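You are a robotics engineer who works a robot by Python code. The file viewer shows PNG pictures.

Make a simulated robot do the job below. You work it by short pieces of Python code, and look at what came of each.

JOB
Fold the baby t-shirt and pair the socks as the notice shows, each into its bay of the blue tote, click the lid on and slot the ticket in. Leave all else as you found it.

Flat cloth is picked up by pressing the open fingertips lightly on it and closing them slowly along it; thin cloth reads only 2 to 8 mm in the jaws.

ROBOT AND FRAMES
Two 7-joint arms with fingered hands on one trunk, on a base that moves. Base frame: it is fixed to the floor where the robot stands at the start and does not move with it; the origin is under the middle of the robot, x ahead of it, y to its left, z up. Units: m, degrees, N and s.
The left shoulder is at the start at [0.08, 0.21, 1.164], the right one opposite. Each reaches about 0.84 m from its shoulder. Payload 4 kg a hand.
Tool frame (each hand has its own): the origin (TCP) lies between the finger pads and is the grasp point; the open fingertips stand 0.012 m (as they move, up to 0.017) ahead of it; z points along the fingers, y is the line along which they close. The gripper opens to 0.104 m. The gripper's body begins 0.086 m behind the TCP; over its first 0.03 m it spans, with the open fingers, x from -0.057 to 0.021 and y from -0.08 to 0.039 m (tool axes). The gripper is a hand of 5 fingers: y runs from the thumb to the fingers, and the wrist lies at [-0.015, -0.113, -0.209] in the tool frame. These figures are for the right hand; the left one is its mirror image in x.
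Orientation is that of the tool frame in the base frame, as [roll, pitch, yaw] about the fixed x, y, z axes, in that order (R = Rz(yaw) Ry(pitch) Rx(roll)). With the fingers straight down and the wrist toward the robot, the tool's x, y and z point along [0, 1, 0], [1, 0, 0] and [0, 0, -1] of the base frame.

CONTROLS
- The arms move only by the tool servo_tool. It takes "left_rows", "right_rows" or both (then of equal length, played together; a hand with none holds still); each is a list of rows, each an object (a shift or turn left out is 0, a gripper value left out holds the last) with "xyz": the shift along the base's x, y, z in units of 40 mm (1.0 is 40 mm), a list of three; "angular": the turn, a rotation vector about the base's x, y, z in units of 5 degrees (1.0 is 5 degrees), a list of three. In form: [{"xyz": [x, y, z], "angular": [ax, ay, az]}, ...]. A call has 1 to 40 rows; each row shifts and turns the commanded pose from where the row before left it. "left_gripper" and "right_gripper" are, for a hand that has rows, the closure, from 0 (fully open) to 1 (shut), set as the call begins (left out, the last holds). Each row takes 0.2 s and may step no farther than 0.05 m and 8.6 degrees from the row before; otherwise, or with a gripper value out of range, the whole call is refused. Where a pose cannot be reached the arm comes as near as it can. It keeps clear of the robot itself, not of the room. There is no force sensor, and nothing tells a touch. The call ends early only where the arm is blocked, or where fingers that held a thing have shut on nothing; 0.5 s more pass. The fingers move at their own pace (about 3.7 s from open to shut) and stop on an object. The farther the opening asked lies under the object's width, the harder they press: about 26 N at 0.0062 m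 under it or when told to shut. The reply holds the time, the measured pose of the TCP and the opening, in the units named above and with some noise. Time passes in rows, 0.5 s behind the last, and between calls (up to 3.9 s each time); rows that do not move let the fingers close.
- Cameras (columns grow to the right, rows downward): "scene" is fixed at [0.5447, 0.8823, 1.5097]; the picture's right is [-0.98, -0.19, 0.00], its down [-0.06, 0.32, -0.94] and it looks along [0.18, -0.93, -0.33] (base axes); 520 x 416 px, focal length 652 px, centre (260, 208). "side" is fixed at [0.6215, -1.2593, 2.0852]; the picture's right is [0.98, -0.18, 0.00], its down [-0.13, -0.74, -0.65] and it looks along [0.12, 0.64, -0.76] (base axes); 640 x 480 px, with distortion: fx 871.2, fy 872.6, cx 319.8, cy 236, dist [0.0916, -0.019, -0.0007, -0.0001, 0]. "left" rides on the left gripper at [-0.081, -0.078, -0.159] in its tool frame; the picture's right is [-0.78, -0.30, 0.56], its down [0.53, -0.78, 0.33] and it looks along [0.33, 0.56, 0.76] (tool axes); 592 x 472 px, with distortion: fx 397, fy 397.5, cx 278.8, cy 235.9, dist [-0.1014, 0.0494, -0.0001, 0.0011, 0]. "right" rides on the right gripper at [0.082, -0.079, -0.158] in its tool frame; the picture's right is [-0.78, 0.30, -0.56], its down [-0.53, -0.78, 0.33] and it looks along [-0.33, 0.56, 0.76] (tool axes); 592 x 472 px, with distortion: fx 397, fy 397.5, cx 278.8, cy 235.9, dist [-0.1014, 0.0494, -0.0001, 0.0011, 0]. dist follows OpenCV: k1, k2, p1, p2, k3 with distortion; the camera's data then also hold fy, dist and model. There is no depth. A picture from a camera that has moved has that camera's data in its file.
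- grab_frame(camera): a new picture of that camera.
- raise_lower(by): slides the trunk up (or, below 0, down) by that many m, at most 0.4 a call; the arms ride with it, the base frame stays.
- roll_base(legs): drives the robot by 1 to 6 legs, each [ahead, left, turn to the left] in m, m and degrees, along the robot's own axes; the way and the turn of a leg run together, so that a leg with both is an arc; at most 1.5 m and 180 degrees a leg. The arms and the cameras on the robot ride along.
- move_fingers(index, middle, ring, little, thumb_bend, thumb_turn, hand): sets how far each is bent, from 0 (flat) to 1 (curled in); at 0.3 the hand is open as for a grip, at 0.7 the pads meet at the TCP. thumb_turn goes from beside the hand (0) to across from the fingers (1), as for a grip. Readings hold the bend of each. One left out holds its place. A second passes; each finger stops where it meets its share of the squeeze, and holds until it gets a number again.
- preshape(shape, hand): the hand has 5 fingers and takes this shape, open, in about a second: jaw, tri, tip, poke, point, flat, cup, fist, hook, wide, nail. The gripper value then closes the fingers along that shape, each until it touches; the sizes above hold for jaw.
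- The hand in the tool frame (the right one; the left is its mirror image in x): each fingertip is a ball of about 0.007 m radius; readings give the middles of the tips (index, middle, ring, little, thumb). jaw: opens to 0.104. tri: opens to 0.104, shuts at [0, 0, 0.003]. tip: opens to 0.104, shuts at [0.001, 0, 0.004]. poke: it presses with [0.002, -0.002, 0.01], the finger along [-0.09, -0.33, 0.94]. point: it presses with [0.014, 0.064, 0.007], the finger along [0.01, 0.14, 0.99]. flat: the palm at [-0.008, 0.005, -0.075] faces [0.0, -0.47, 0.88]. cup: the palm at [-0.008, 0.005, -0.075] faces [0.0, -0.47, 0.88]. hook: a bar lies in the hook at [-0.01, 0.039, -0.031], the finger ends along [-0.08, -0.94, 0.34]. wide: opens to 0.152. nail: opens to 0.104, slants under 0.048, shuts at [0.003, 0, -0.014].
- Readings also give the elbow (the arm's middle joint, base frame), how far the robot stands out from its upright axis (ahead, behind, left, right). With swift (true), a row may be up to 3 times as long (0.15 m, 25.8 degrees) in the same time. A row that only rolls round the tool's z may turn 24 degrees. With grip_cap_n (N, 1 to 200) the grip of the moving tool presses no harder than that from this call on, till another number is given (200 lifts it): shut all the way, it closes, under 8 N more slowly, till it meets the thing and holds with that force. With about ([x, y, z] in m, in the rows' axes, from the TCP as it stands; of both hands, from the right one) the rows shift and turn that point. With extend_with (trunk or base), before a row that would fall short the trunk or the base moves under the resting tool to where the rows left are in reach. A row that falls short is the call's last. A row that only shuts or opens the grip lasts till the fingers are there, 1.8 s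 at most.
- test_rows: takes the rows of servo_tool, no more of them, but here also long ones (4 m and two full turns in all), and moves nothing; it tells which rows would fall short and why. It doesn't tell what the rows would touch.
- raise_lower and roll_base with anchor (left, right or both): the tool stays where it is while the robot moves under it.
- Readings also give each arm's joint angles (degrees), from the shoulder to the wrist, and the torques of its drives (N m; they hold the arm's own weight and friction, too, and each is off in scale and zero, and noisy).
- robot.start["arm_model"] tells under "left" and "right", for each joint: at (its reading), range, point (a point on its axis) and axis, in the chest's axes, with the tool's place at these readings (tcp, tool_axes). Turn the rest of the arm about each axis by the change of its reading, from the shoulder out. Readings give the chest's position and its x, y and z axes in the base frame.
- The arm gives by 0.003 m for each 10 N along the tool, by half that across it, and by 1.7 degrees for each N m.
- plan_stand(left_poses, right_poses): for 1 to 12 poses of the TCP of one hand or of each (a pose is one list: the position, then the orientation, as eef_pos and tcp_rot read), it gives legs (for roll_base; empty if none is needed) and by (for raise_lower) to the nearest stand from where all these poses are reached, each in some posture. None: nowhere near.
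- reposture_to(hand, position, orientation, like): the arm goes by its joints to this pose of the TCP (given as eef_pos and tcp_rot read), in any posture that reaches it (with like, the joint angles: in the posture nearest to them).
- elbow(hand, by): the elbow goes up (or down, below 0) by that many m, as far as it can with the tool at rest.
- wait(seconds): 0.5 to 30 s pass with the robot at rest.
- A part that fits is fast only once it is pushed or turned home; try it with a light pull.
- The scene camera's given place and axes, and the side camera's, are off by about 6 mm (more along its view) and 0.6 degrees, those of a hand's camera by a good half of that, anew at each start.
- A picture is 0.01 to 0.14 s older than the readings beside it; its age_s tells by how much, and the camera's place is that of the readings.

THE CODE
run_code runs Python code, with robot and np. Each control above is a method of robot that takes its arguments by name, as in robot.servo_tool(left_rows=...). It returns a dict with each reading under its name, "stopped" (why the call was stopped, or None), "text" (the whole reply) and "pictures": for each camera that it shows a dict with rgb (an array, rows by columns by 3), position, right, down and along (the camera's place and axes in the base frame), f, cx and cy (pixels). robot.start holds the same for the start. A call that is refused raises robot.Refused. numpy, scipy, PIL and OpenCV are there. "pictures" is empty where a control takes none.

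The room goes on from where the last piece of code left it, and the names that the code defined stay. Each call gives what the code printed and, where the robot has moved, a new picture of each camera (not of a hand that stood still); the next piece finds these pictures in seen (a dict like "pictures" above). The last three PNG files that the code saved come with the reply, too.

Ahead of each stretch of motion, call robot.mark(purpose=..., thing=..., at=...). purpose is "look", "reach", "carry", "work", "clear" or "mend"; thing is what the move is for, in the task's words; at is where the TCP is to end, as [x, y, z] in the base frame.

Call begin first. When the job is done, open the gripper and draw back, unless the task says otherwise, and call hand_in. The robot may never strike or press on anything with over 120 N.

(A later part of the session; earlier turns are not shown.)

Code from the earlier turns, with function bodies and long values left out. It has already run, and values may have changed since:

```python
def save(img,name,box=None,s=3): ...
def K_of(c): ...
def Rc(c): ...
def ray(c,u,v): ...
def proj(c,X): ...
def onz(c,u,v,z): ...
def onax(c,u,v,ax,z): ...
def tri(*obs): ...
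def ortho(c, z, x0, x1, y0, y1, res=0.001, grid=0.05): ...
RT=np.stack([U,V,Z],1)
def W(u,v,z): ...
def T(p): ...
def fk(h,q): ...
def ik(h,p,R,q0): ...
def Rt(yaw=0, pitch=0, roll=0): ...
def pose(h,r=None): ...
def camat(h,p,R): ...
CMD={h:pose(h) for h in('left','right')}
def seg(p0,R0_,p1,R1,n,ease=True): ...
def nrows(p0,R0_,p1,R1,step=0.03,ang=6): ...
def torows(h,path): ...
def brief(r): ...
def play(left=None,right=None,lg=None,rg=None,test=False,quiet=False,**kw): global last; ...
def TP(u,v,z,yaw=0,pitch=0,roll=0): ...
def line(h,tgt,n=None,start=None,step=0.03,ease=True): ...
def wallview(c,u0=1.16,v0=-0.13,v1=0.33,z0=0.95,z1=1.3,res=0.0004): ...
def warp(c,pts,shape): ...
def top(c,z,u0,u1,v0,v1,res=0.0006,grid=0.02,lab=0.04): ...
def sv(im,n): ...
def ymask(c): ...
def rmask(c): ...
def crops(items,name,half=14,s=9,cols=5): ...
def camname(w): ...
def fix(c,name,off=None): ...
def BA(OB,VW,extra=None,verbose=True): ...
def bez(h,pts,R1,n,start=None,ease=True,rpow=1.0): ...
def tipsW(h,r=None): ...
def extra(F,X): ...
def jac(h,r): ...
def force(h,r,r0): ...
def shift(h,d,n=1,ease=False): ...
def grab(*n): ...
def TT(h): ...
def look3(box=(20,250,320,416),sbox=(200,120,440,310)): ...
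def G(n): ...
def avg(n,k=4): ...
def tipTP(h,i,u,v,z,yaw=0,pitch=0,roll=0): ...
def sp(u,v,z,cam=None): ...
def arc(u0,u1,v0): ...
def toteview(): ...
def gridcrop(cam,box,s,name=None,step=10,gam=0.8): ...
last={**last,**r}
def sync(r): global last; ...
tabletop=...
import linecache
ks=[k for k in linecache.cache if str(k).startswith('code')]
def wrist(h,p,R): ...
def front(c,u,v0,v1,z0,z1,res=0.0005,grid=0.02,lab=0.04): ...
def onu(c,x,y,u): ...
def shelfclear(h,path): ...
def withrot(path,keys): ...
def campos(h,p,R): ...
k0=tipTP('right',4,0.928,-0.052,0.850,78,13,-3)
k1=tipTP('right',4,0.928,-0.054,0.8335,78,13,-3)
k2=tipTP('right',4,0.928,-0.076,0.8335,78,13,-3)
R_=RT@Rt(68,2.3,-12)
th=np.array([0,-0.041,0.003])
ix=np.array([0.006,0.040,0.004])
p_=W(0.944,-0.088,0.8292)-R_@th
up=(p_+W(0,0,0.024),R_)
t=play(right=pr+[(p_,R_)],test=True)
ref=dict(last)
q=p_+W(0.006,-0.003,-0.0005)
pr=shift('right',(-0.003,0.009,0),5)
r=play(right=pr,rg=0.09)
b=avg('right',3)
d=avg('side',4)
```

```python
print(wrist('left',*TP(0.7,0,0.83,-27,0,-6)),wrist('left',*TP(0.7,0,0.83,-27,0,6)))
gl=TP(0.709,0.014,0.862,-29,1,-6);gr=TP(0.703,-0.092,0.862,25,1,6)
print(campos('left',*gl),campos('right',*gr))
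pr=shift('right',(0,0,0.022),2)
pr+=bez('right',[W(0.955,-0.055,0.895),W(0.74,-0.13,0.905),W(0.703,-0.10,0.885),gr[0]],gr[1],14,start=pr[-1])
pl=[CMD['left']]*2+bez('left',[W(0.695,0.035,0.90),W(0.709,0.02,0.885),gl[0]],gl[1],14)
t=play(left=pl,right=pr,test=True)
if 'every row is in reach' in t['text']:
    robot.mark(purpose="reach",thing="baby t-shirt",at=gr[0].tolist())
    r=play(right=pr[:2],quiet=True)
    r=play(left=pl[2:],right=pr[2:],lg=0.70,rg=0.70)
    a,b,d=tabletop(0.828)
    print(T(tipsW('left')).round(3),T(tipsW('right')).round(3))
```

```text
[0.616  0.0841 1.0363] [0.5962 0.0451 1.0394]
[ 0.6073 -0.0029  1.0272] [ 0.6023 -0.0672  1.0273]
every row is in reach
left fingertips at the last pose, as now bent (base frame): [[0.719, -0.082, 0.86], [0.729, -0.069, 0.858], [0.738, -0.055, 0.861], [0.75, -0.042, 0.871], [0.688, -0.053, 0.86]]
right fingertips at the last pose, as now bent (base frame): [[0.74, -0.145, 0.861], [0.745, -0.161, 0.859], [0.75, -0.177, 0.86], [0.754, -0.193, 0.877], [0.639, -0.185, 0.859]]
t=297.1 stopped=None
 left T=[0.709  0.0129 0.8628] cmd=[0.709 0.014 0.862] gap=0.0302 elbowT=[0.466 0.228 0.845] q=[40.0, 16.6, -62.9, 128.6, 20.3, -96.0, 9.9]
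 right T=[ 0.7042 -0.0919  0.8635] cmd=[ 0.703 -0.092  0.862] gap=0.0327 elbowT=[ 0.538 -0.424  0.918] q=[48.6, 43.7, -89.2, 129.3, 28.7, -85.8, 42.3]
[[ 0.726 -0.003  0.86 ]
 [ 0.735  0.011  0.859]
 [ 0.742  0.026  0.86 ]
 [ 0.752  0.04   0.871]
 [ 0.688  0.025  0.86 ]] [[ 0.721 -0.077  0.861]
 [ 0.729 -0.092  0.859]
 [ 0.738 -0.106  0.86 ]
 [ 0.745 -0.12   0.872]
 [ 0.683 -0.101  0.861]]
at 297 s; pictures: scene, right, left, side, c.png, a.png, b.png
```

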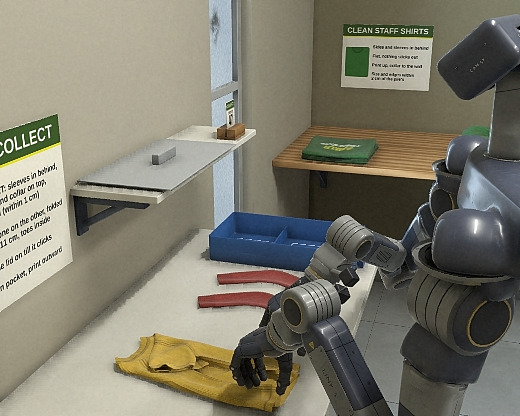

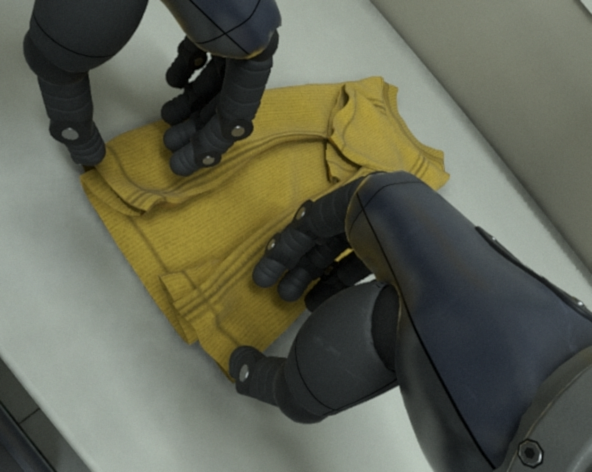

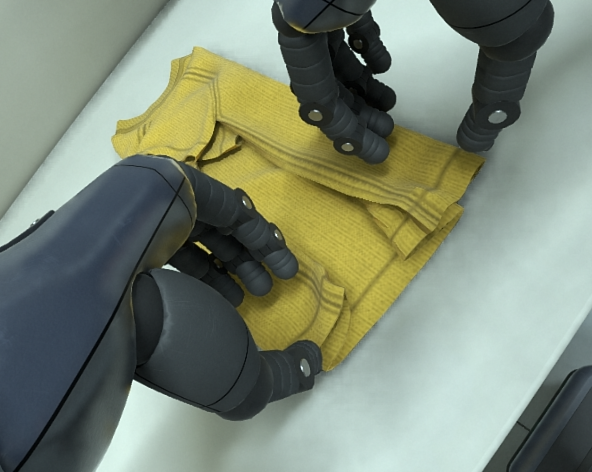

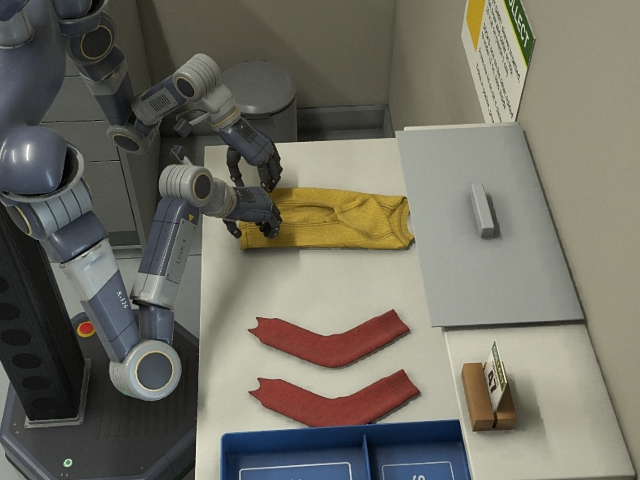

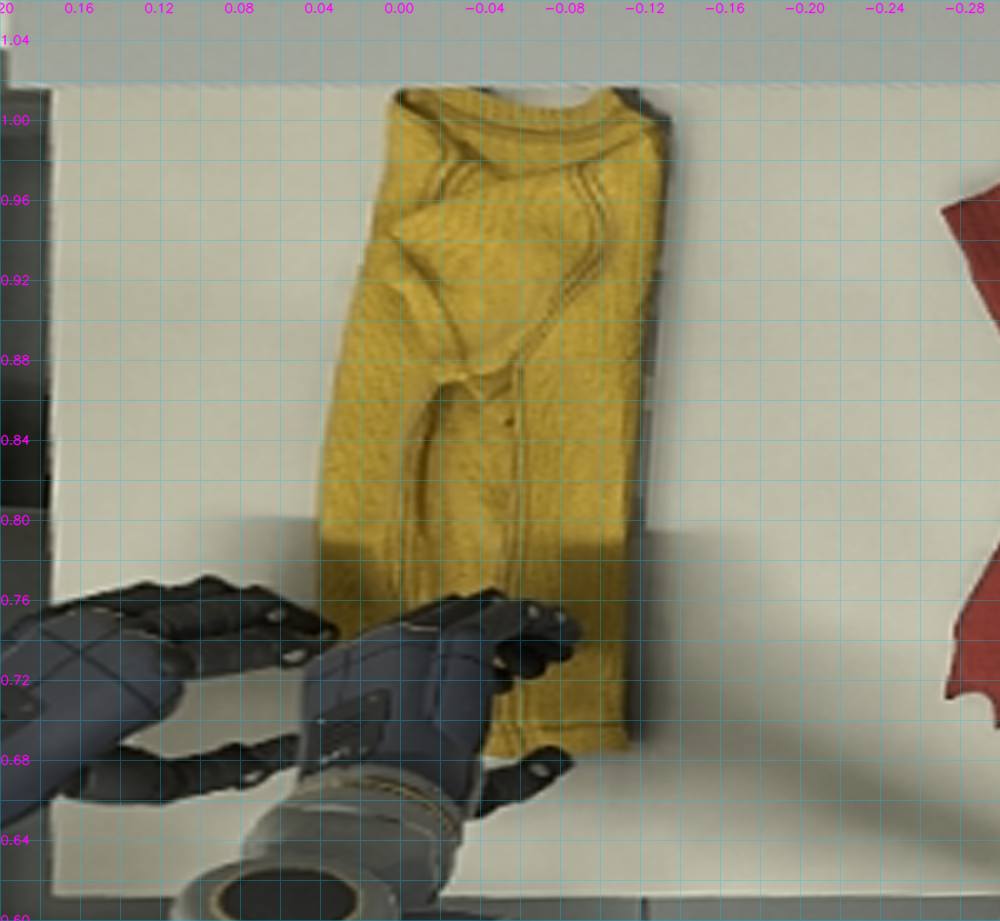

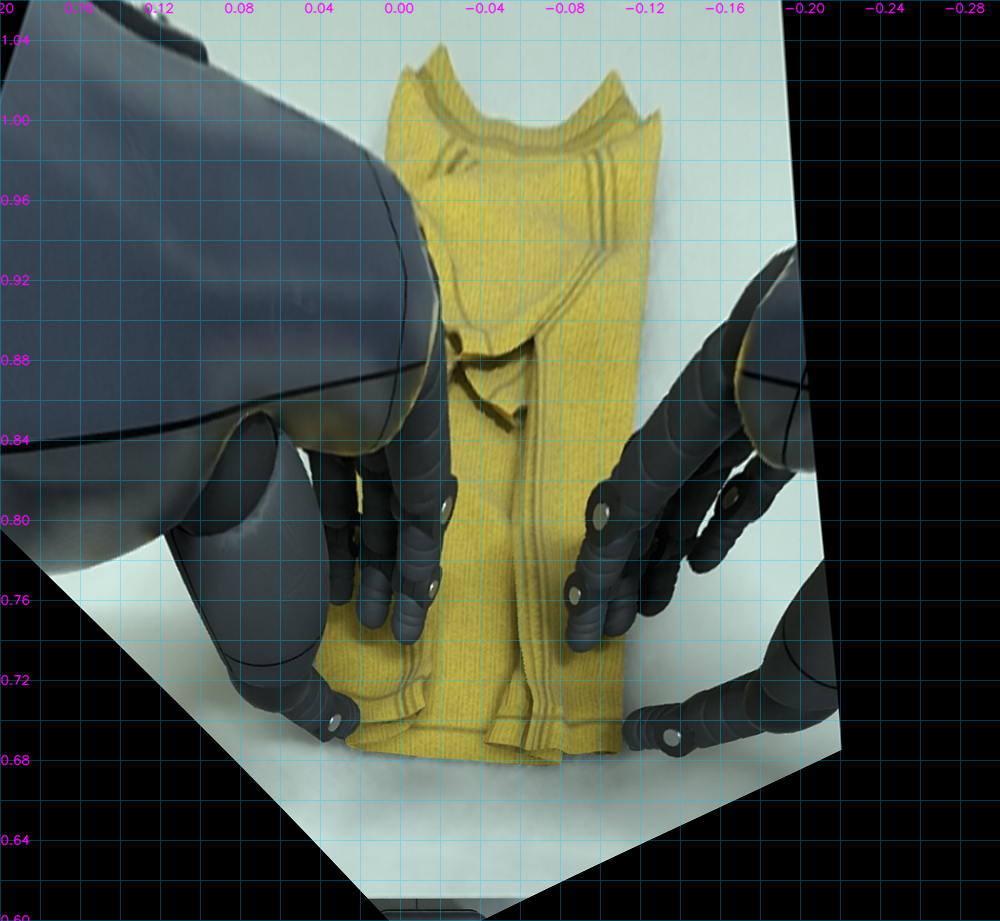

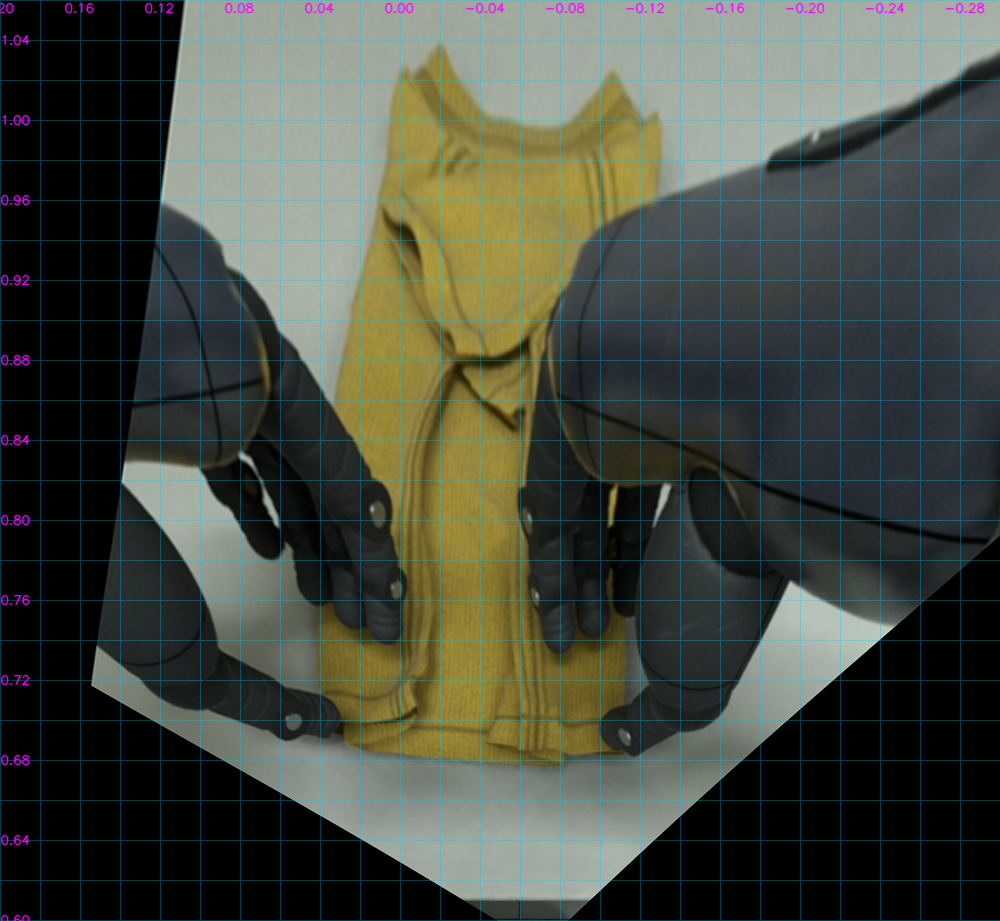

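```python
ref=dict(last)
dl=line('left',TP(0.713,0.013,0.8305,-29,1,-5),n=5);dr=line('right',TP(0.703,-0.092,0.8305,25,1,5),n=5)
l0=TP(0.719,0.012,0.8305,-29,1,-5);r0=TP(0.709,-0.091,0.8305,25,1,5)
gl=TP(0.950,-0.004,0.868,-33,-10,-6);gr=TP(0.940,-0.107,0.868,22,-10,6)
pl=bez('left',[W(0.732,0.012,0.905),W(0.835,0.006,0.995),W(0.928,-0.002,0.925),gl[0]],gl[1],22,start=l0)
pr=bez('right',[W(0.722,-0.091,0.905),W(0.826,-0.097,0.995),W(0.918,-0.105,0.925),gr[0]],gr[1],22,start=r0)
print(shelfclear('right',pr),[round(float(np.hypot(*(T(p)[[0,2]]-[0.838,0.826]))),3) for p,R in pl])
t=play(left=dl+[l0]+pl,right=dr+[r0]+pr,test=True)
if 'every row is in reach' in t['text'] and shelfclear('right',pr)>0.066:
    robot.mark(purpose="reach",thing="baby t-shirt",at=r0[0].tolist())
    r=play(left=dl,right=dr)
    for h in('left','right'):print(h,force(h,r,ref).round(1))
    r=play(left=line('left',l0,n=3,ease=False)+[l0]*4,right=line('right',r0,n=3,ease=False)+[r0]*4,lg=1,rg=1)
    robot.mark(purpose="work",thing="baby t-shirt",at=gr[0].tolist())
    r=play(left=pl,right=pr)
    a,b,d=tabletop(0.832)
```

```text
0.071 [0.118, 0.116, 0.115, 0.113, 0.111, 0.109, 0.108, 0.108, 0.109, 0.11, 0.111, 0.112, 0.113, 0.115, 0.116, 0.116, 0.117, 0.118, 0.119, 0.119, 0.119, 0.12]
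every row is in reach
left fingertips at the last pose, as now bent (base frame): [[0.956, -0.129, 0.862], [0.967, -0.116, 0.86], [0.978, -0.103, 0.862], [0.992, -0.093, 0.872], [0.925, -0.094, 0.87]]
right fingertips at the last pose, as now bent (base frame): [[0.942, -0.197, 0.862], [0.948, -0.213, 0.86], [0.954, -0.229, 0.861], [0.961, -0.243, 0.872], [0.901, -0.216, 0.87]]
t=298.5 stopped=None
 left T=[0.7123 0.0115 0.8346] cmd=[0.713  0.013  0.8305] gap=0.0308 elbowT=[0.427 0.199 0.836] q=[44.8, 7.4, -65.8, 125.9, 14.3, -90.3, 1.1]
 right T=[ 0.7044 -0.0914  0.8336] cmd=[ 0.703  -0.092   0.8305] gap=0.0329 elbowT=[ 0.52  -0.429  0.912] q=[53.7, 41.5, -98.1, 127.0, 23.1, -79.8, 41.7]
left [ 4.2 -1.7  4.2]
right [-1.2  0.1  5.1]
t=300.4 stopped=None
 left T=[0.7185 0.011  0.8344] cmd=[0.719  0.012  0.8305] gap=0.0 elbowT=[0.437 0.207 0.838] q=[43.6, 9.9, -65.1, 124.7, 15.8, -90.0, 2.8]
 right T=[ 0.7105 -0.0904  0.8343] cmd=[ 0.709  -0.091   0.8305] gap=0.0 elbowT=[ 0.523 -0.428  0.913] q=[52.3, 41.8, -96.4, 126.0, 23.8, -79.9, 41.4]
t=305.3 stopped=None
 left T=[ 0.9496 -0.0053  0.8685] cmd=[ 0.95  -0.004  0.868] gap=0.0 elbowT=[0.67  0.219 0.981] q=[9.3, 61.9, -43.7, 60.9, 46.4, -82.2, -0.4]
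 right T=[ 0.9416 -0.1066  0.8693] cmd=[ 0.94  -0.107  0.868] gap=0.0 elbowT=[ 0.666 -0.362  1.005] q=[19.3, 66.2, -61.4, 68.4, 53.9, -77.0, 17.5]
at 305 s; pictures: scene, right, left, side, c.png, a.png, b.png
```

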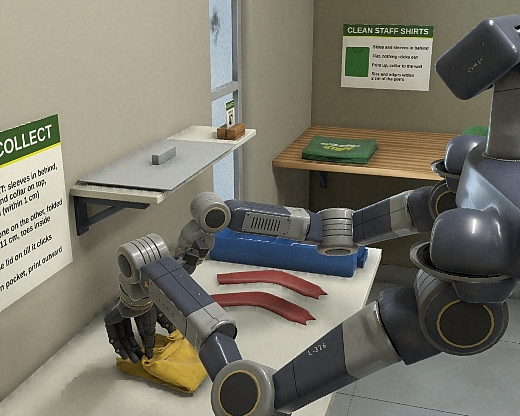

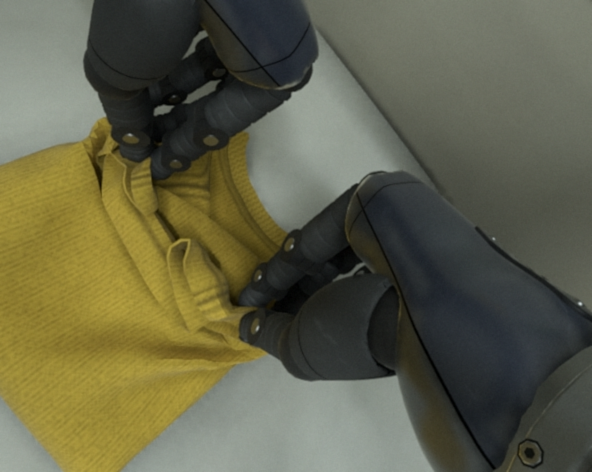

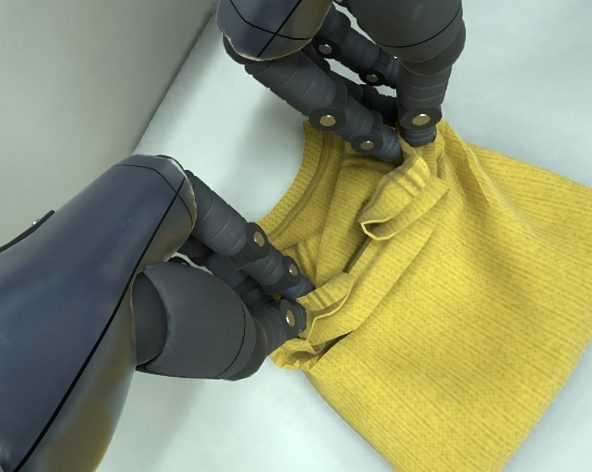

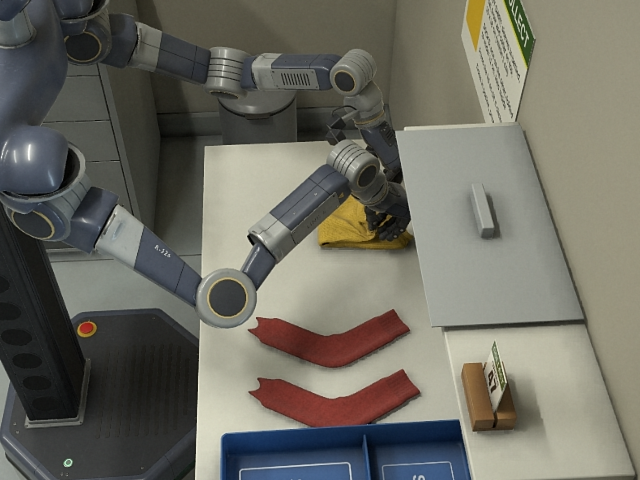

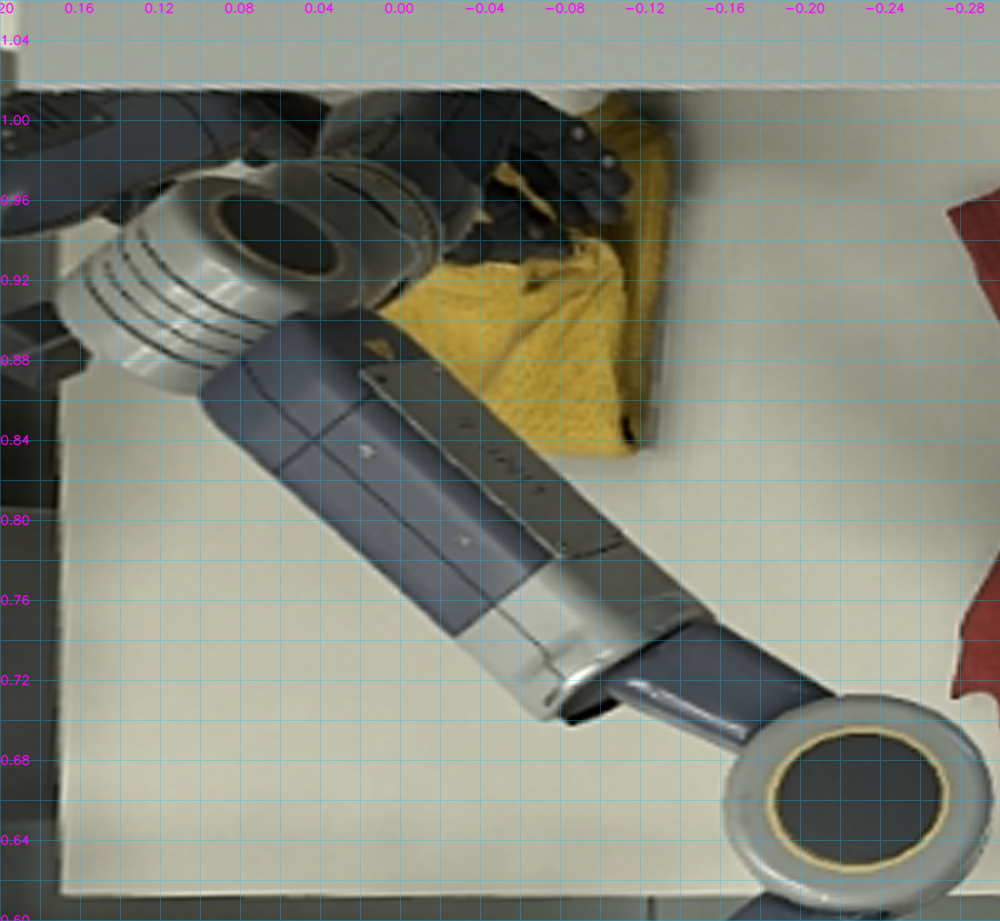

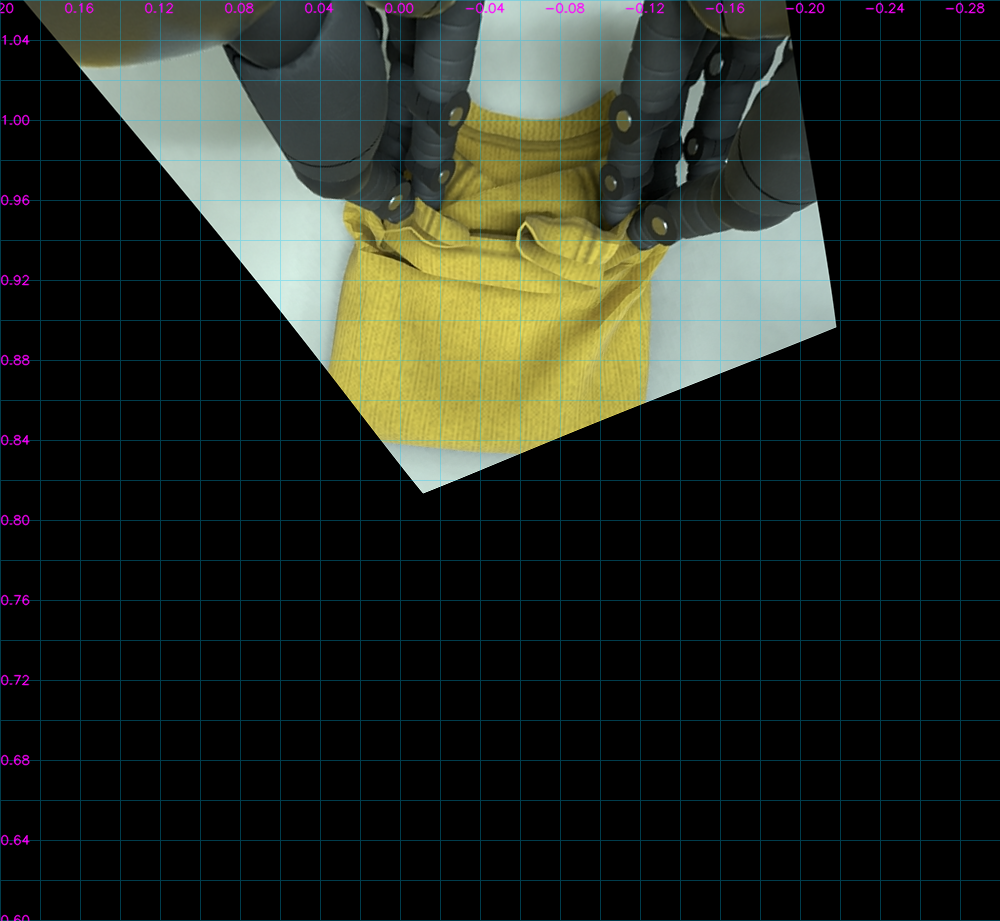

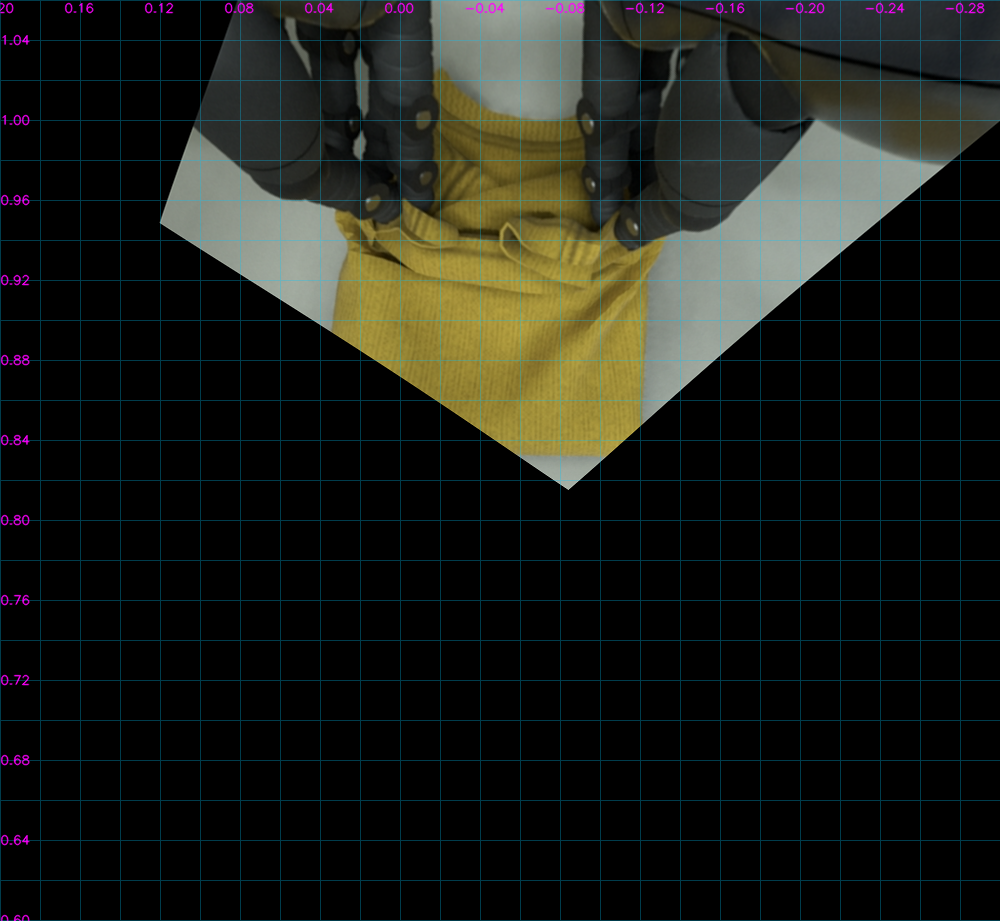

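```python
l1=TP(0.964,-0.004,0.866,-33,-6,-6);r1=TP(0.955,-0.110,0.866,22,-6,6)
l2=TP(0.982,-0.010,0.865,-30,2,-6);r2=TP(0.973,-0.111,0.865,22,2,6)
l3=TP(1.022,-0.014,0.864,-30,8,-6);r3=TP(1.013,-0.115,0.864,22,9,6)
pl=line('left',l1,n=3,ease=False);pr=line('right',r1,n=3,ease=False)
pl2=line('left',l2,n=5,start=l1,ease=False)+line('left',l3,n=6,start=l2,ease=False)
pr2=line('right',r2,n=5,start=r1,ease=False)+line('right',r3,n=6,start=r2,ease=False)
print(shelfclear('right',pr+pr2),campos('left',*l3),campos('right',*r3))
t=play(left=pl+pl2,right=pr+pr2,test=True)
if 'every row is in reach' in t['text'] and shelfclear('right',pr+pr2)>0.066:
    robot.mark(purpose="work",thing="baby t-shirt",at=r3[0].tolist())
    r=play(left=pl,right=pr,quiet=True)
    r=play(left=pl2,right=pr2,lg=0.70,rg=0.70)
    a,b=avg('left',2),avg('right',2);d=avg('side',3)
    sv(np.hstack([top(a,0.835,0.80,1.06,-0.17,0.07,res=0.00035),top(b,0.835,0.80,1.06,-0.17,0.07,res=0.00035)]),'a.png')
    sv(top(d,0.835,0.80,1.06,-0.17,0.07,res=0.00035),'b.png')
```

```text
0.071 [ 0.9033 -0.0208  1.0183] [ 0.8936 -0.0916  1.0166]
every row is in reach
left fingertips at the last pose, as now bent (base frame): [[1.015, -0.139, 0.862], [1.025, -0.121, 0.861], [1.03, -0.105, 0.861], [1.04, -0.092, 0.873], [1.011, -0.126, 0.863]]
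right fingertips at the last pose, as now bent (base frame): [[1.001, -0.217, 0.862], [1.004, -0.234, 0.861], [1.003, -0.251, 0.861], [1.008, -0.267, 0.873], [0.991, -0.225, 0.86]]
t=309.1 stopped=None
 left T=[ 1.0218 -0.0158  0.8648] cmd=[ 1.022 -0.014  0.864] gap=0.0324 elbowT=[0.658 0.216 0.963] q=[9.1, 57.9, -40.0, 57.1, 43.3, -60.3, -4.0]
 right T=[ 1.0154 -0.1149  0.8651] cmd=[ 1.013 -0.115  0.864] gap=0.0324 elbowT=[ 0.65  -0.368  0.983] q=[21.7, 61.4, -60.2, 65.2, 47.6, -54.9, 12.6]
at 309 s; pictures: scene, right, left, side, a.png, b.png
```

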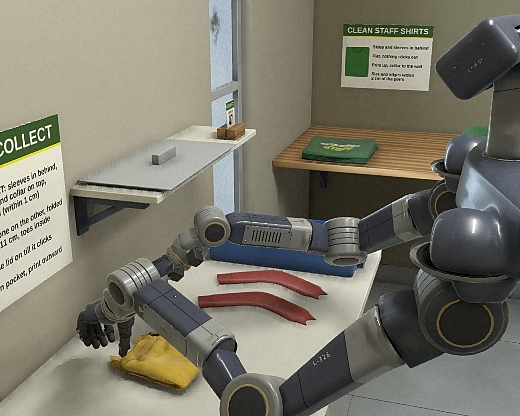

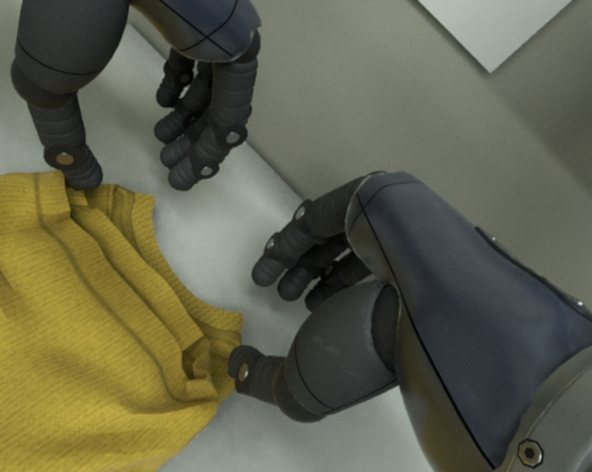

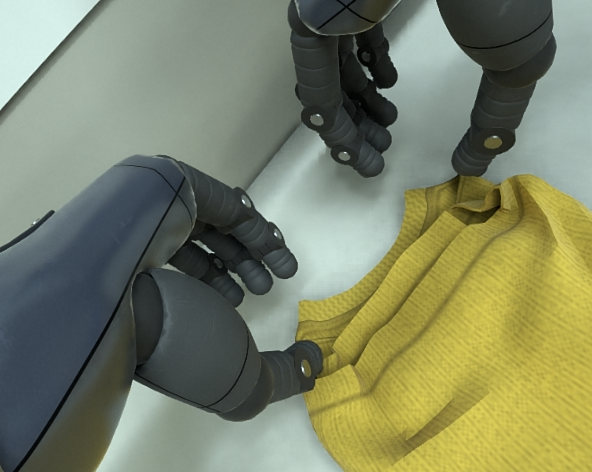

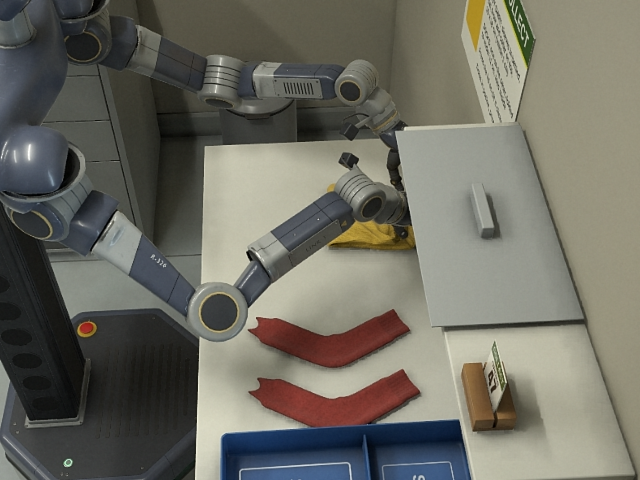

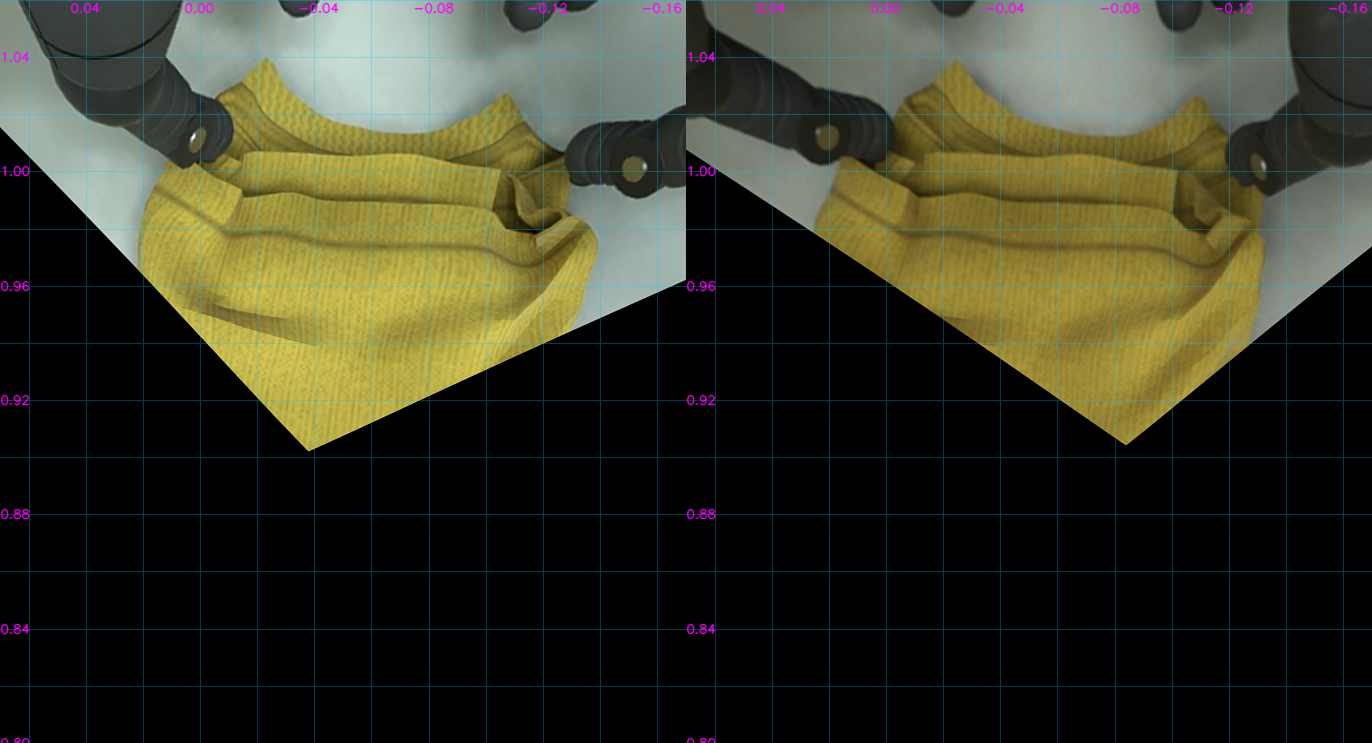

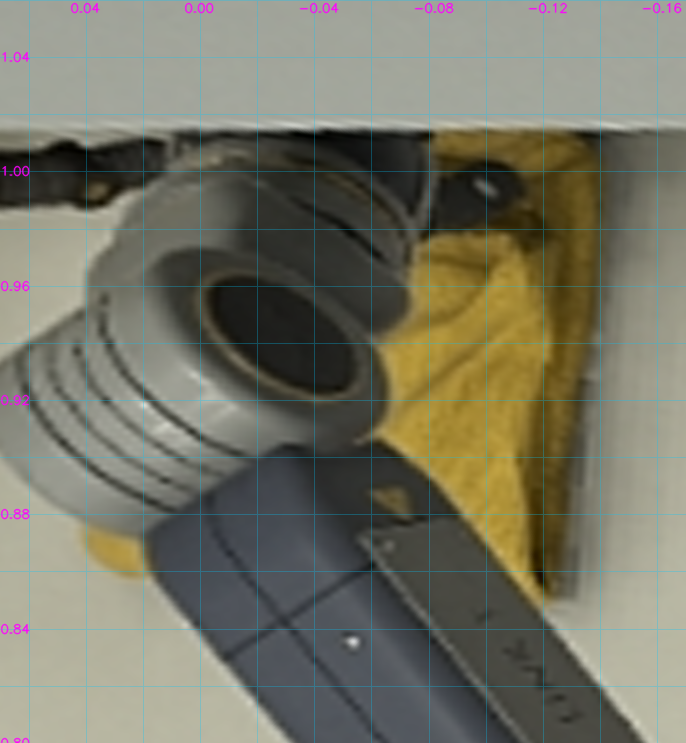

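```python
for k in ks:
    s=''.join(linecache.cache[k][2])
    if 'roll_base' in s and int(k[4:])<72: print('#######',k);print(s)
gl=TP(0.880,0.002,0.880,-38,1,0);gr=TP(0.871,-0.096,0.880,32,1,0)
print(campos('left',*gl),campos('right',*gr))
pl=bez('left',[W(1.02,-0.012,0.895),W(0.90,0.002,0.905),gl[0]],gl[1],10)
pr=bez('right',[W(1.005,-0.115,0.89),W(0.89,-0.099,0.905),gr[0]],gr[1],10)
pr=withrot(pr,[(0,22,9,6),(0.35,23,13,4),(1,32,1,0)])
print(shelfclear('right',pr))
t=play(left=pl,right=pr,test=True)
if 'every row is in reach' in t['text'] and shelfclear('right',pr)>0.066:
    robot.mark(purpose="reach",thing="baby t-shirt",at=gr[0].tolist())
    r=play(left=pl,right=pr)
    a,b=avg('left',2),avg('right',2);d=avg('side',3)
    sv(np.hstack([top(a,0.835,0.80,1.06,-0.17,0.07,res=0.00035),top(b,0.835,0.80,1.06,-0.17,0.07,res=0.00035)]),'a.png')
    print(T(tipsW('left')).round(3),T(tipsW('right')).round(3))
```

```text
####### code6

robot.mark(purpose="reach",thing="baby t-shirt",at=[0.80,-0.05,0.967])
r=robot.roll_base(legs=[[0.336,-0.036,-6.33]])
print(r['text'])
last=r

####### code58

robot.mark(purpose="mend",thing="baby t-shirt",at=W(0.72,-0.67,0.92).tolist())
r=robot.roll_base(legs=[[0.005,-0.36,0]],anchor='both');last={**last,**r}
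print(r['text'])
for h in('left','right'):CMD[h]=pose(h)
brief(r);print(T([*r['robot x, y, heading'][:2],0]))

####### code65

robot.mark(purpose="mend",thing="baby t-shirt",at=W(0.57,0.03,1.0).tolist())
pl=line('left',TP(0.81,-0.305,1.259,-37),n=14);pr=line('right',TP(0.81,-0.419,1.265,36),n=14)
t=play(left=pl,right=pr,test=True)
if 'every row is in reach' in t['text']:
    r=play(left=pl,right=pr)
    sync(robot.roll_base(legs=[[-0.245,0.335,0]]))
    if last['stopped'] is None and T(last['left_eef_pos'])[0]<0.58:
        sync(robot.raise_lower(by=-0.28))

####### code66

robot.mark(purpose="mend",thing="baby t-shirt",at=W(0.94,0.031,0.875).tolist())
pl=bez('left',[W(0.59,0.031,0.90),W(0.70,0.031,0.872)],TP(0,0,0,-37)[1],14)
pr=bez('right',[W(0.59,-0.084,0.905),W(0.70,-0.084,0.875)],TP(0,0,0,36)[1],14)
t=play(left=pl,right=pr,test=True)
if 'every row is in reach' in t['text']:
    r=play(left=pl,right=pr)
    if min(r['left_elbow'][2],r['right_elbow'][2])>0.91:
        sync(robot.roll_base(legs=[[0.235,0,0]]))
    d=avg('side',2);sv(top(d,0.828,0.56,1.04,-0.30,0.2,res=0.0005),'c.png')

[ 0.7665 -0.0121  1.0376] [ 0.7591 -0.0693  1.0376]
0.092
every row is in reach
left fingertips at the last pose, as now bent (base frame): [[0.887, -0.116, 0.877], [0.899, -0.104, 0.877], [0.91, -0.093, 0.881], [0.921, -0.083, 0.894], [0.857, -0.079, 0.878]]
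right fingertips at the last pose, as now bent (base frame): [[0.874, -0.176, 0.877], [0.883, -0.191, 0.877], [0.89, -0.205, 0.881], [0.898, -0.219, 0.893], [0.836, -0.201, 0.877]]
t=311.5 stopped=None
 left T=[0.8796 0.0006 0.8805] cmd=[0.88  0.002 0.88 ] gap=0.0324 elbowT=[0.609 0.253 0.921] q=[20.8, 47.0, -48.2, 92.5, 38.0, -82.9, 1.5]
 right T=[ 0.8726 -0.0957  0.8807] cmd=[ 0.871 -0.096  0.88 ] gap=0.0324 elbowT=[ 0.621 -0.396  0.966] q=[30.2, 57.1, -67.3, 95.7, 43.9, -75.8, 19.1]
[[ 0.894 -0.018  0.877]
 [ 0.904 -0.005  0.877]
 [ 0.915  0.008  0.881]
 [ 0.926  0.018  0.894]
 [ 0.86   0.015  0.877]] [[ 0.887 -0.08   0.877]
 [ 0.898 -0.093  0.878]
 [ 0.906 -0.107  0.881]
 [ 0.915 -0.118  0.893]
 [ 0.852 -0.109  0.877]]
at 311 s; pictures: scene, right, left, side, a.png
```

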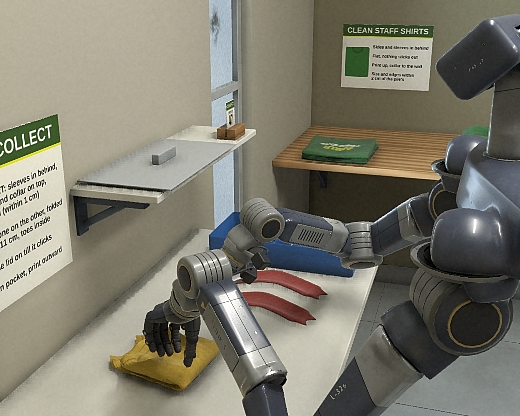

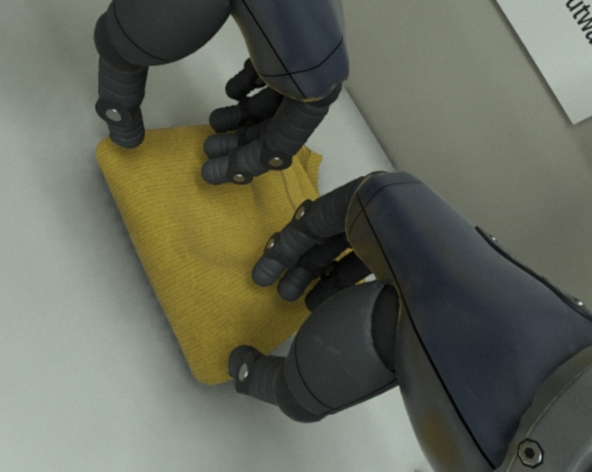

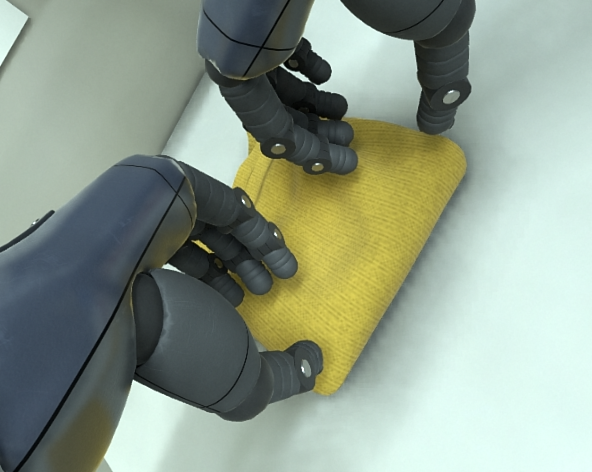

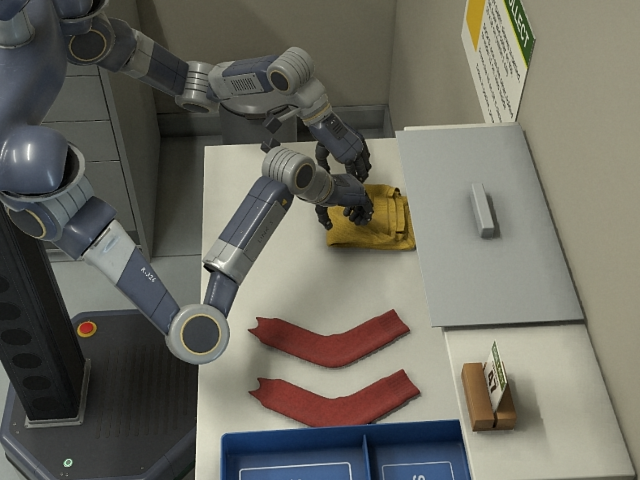

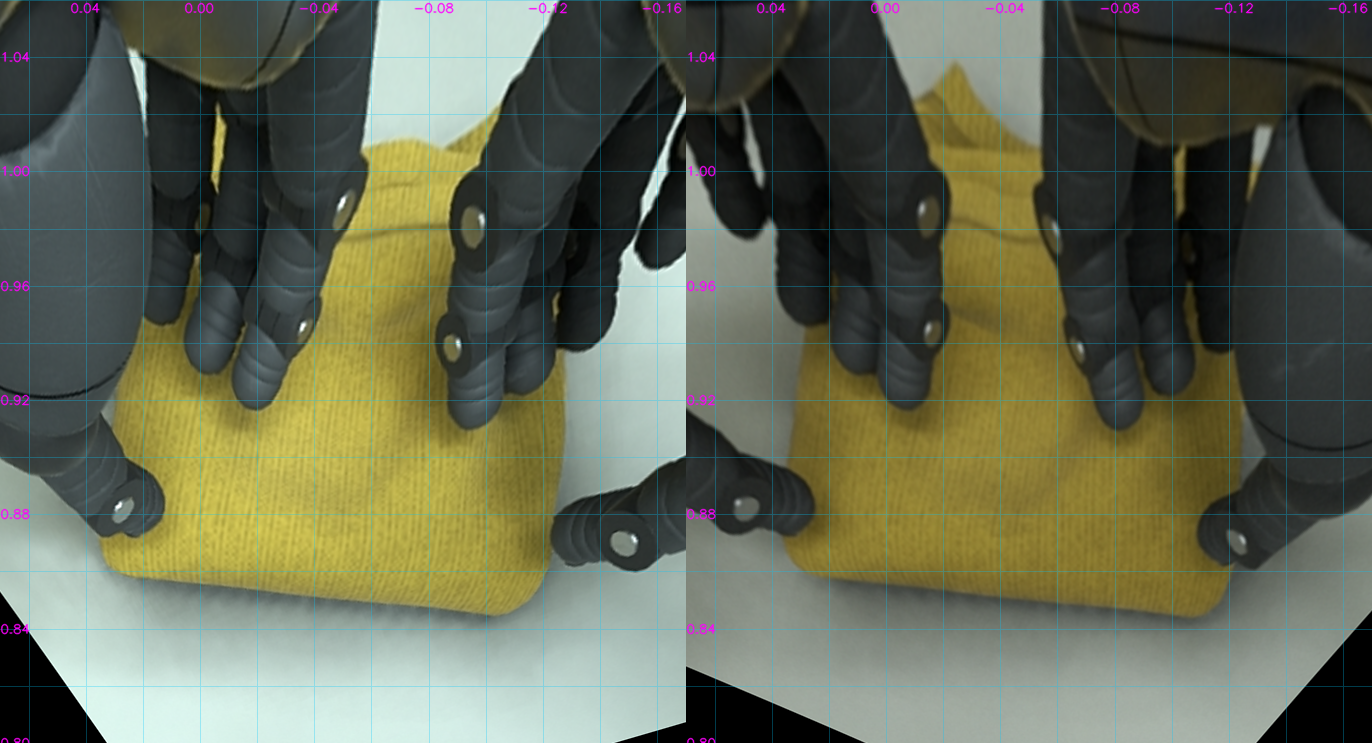

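```python
ref=dict(last)
dl=line('left',TP(0.869,0.004,0.8325,-40,5,0),n=7);dr=line('right',TP(0.860,-0.092,0.8325,30,5,0),n=7)
l0=TP(0.876,0.003,0.8320,-40,4,0);r0=TP(0.867,-0.092,0.8320,30,4,0)
gl=TP(0.895,-0.002,1.04,-35,8,0);gr=TP(0.895,-0.099,1.04,35,8,0)
pl=bez('left',[W(0.885,0.002,0.89),W(0.925,-0.002,0.97),gl[0]],gl[1],16,start=l0)
pr=bez('right',[W(0.878,-0.094,0.89),W(0.922,-0.099,0.97),gr[0]],gr[1],16,start=r0)
print(shelfclear('right',pr),campos('left',*l0),campos('right',*r0))
t=play(left=dl+[l0]+pl,right=dr+[r0]+pr,test=True)
if 'every row is in reach' in t['text'] and shelfclear('right',pr)>0.066:
    robot.mark(purpose="reach",thing="baby t-shirt",at=r0[0].tolist())
    r=play(left=dl[:3],right=dr[:3],lg=0.73,rg=0.73,quiet=True) if False else None
    r=play(left=dl,right=dr,lg=0.73,rg=0.73)
    for h in('left','right'):print(h,force(h,r,ref).round(1))
    r=play(left=line('left',l0,n=3,ease=False)+[l0]*4,right=line('right',r0,n=3,ease=False)+[r0]*4,lg=1,rg=1)
    a,b=avg('left',2),avg('right',2)
    save(np.hstack([a['rgb'][40:440,180:500],b['rgb'][40:440,60:380]]),'c.png',None,2.2)
```

```text
0.158 [ 0.7558 -0.0019  0.9852] [ 0.749  -0.0654  0.9852]
every row is in reach
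left fingertips at the last pose, as now bent (base frame): [[0.902, -0.121, 1.04], [0.914, -0.109, 1.04], [0.924, -0.096, 1.044], [0.934, -0.085, 1.056], [0.871, -0.086, 1.034]]
right fingertips at the last pose, as now bent (base frame): [[0.897, -0.181, 1.04], [0.906, -0.195, 1.04], [0.914, -0.209, 1.044], [0.921, -0.223, 1.056], [0.86, -0.208, 1.034]]
t=313.4 stopped=None
 left T=[0.8691 0.0025 0.8364] cmd=[0.869  0.004  0.8325] gap=0.0302 elbowT=[0.564 0.255 0.889] q=[26.5, 37.1, -52.0, 94.8, 35.2, -73.7, -5.0]
 right T=[ 0.863  -0.0916  0.8374] cmd=[ 0.86   -0.092   0.8325] gap=0.0281 elbowT=[ 0.584 -0.398  0.931] q=[35.2, 48.2, -73.8, 98.5, 34.1, -67.4, 20.9]
left [ 3.9 -0.4  4.9]
right [5.4 0.3 7.7]
t=315.3 stopped=None
 left T=[0.8754 0.0011 0.8369] cmd=[0.876 0.003 0.832] gap=0.0081 elbowT=[0.573 0.255 0.894] q=[25.2, 39.0, -51.4, 92.4, 36.8, -73.8, -5.5]
 right T=[ 0.8685 -0.091   0.8383] cmd=[ 0.867 -0.092  0.832] gap=0.0 elbowT=[ 0.591 -0.396  0.935] q=[33.9, 49.3, -72.9, 96.7, 35.4, -67.5, 20.4]
at 315 s; pictures: scene, right, left, side, c.png
```

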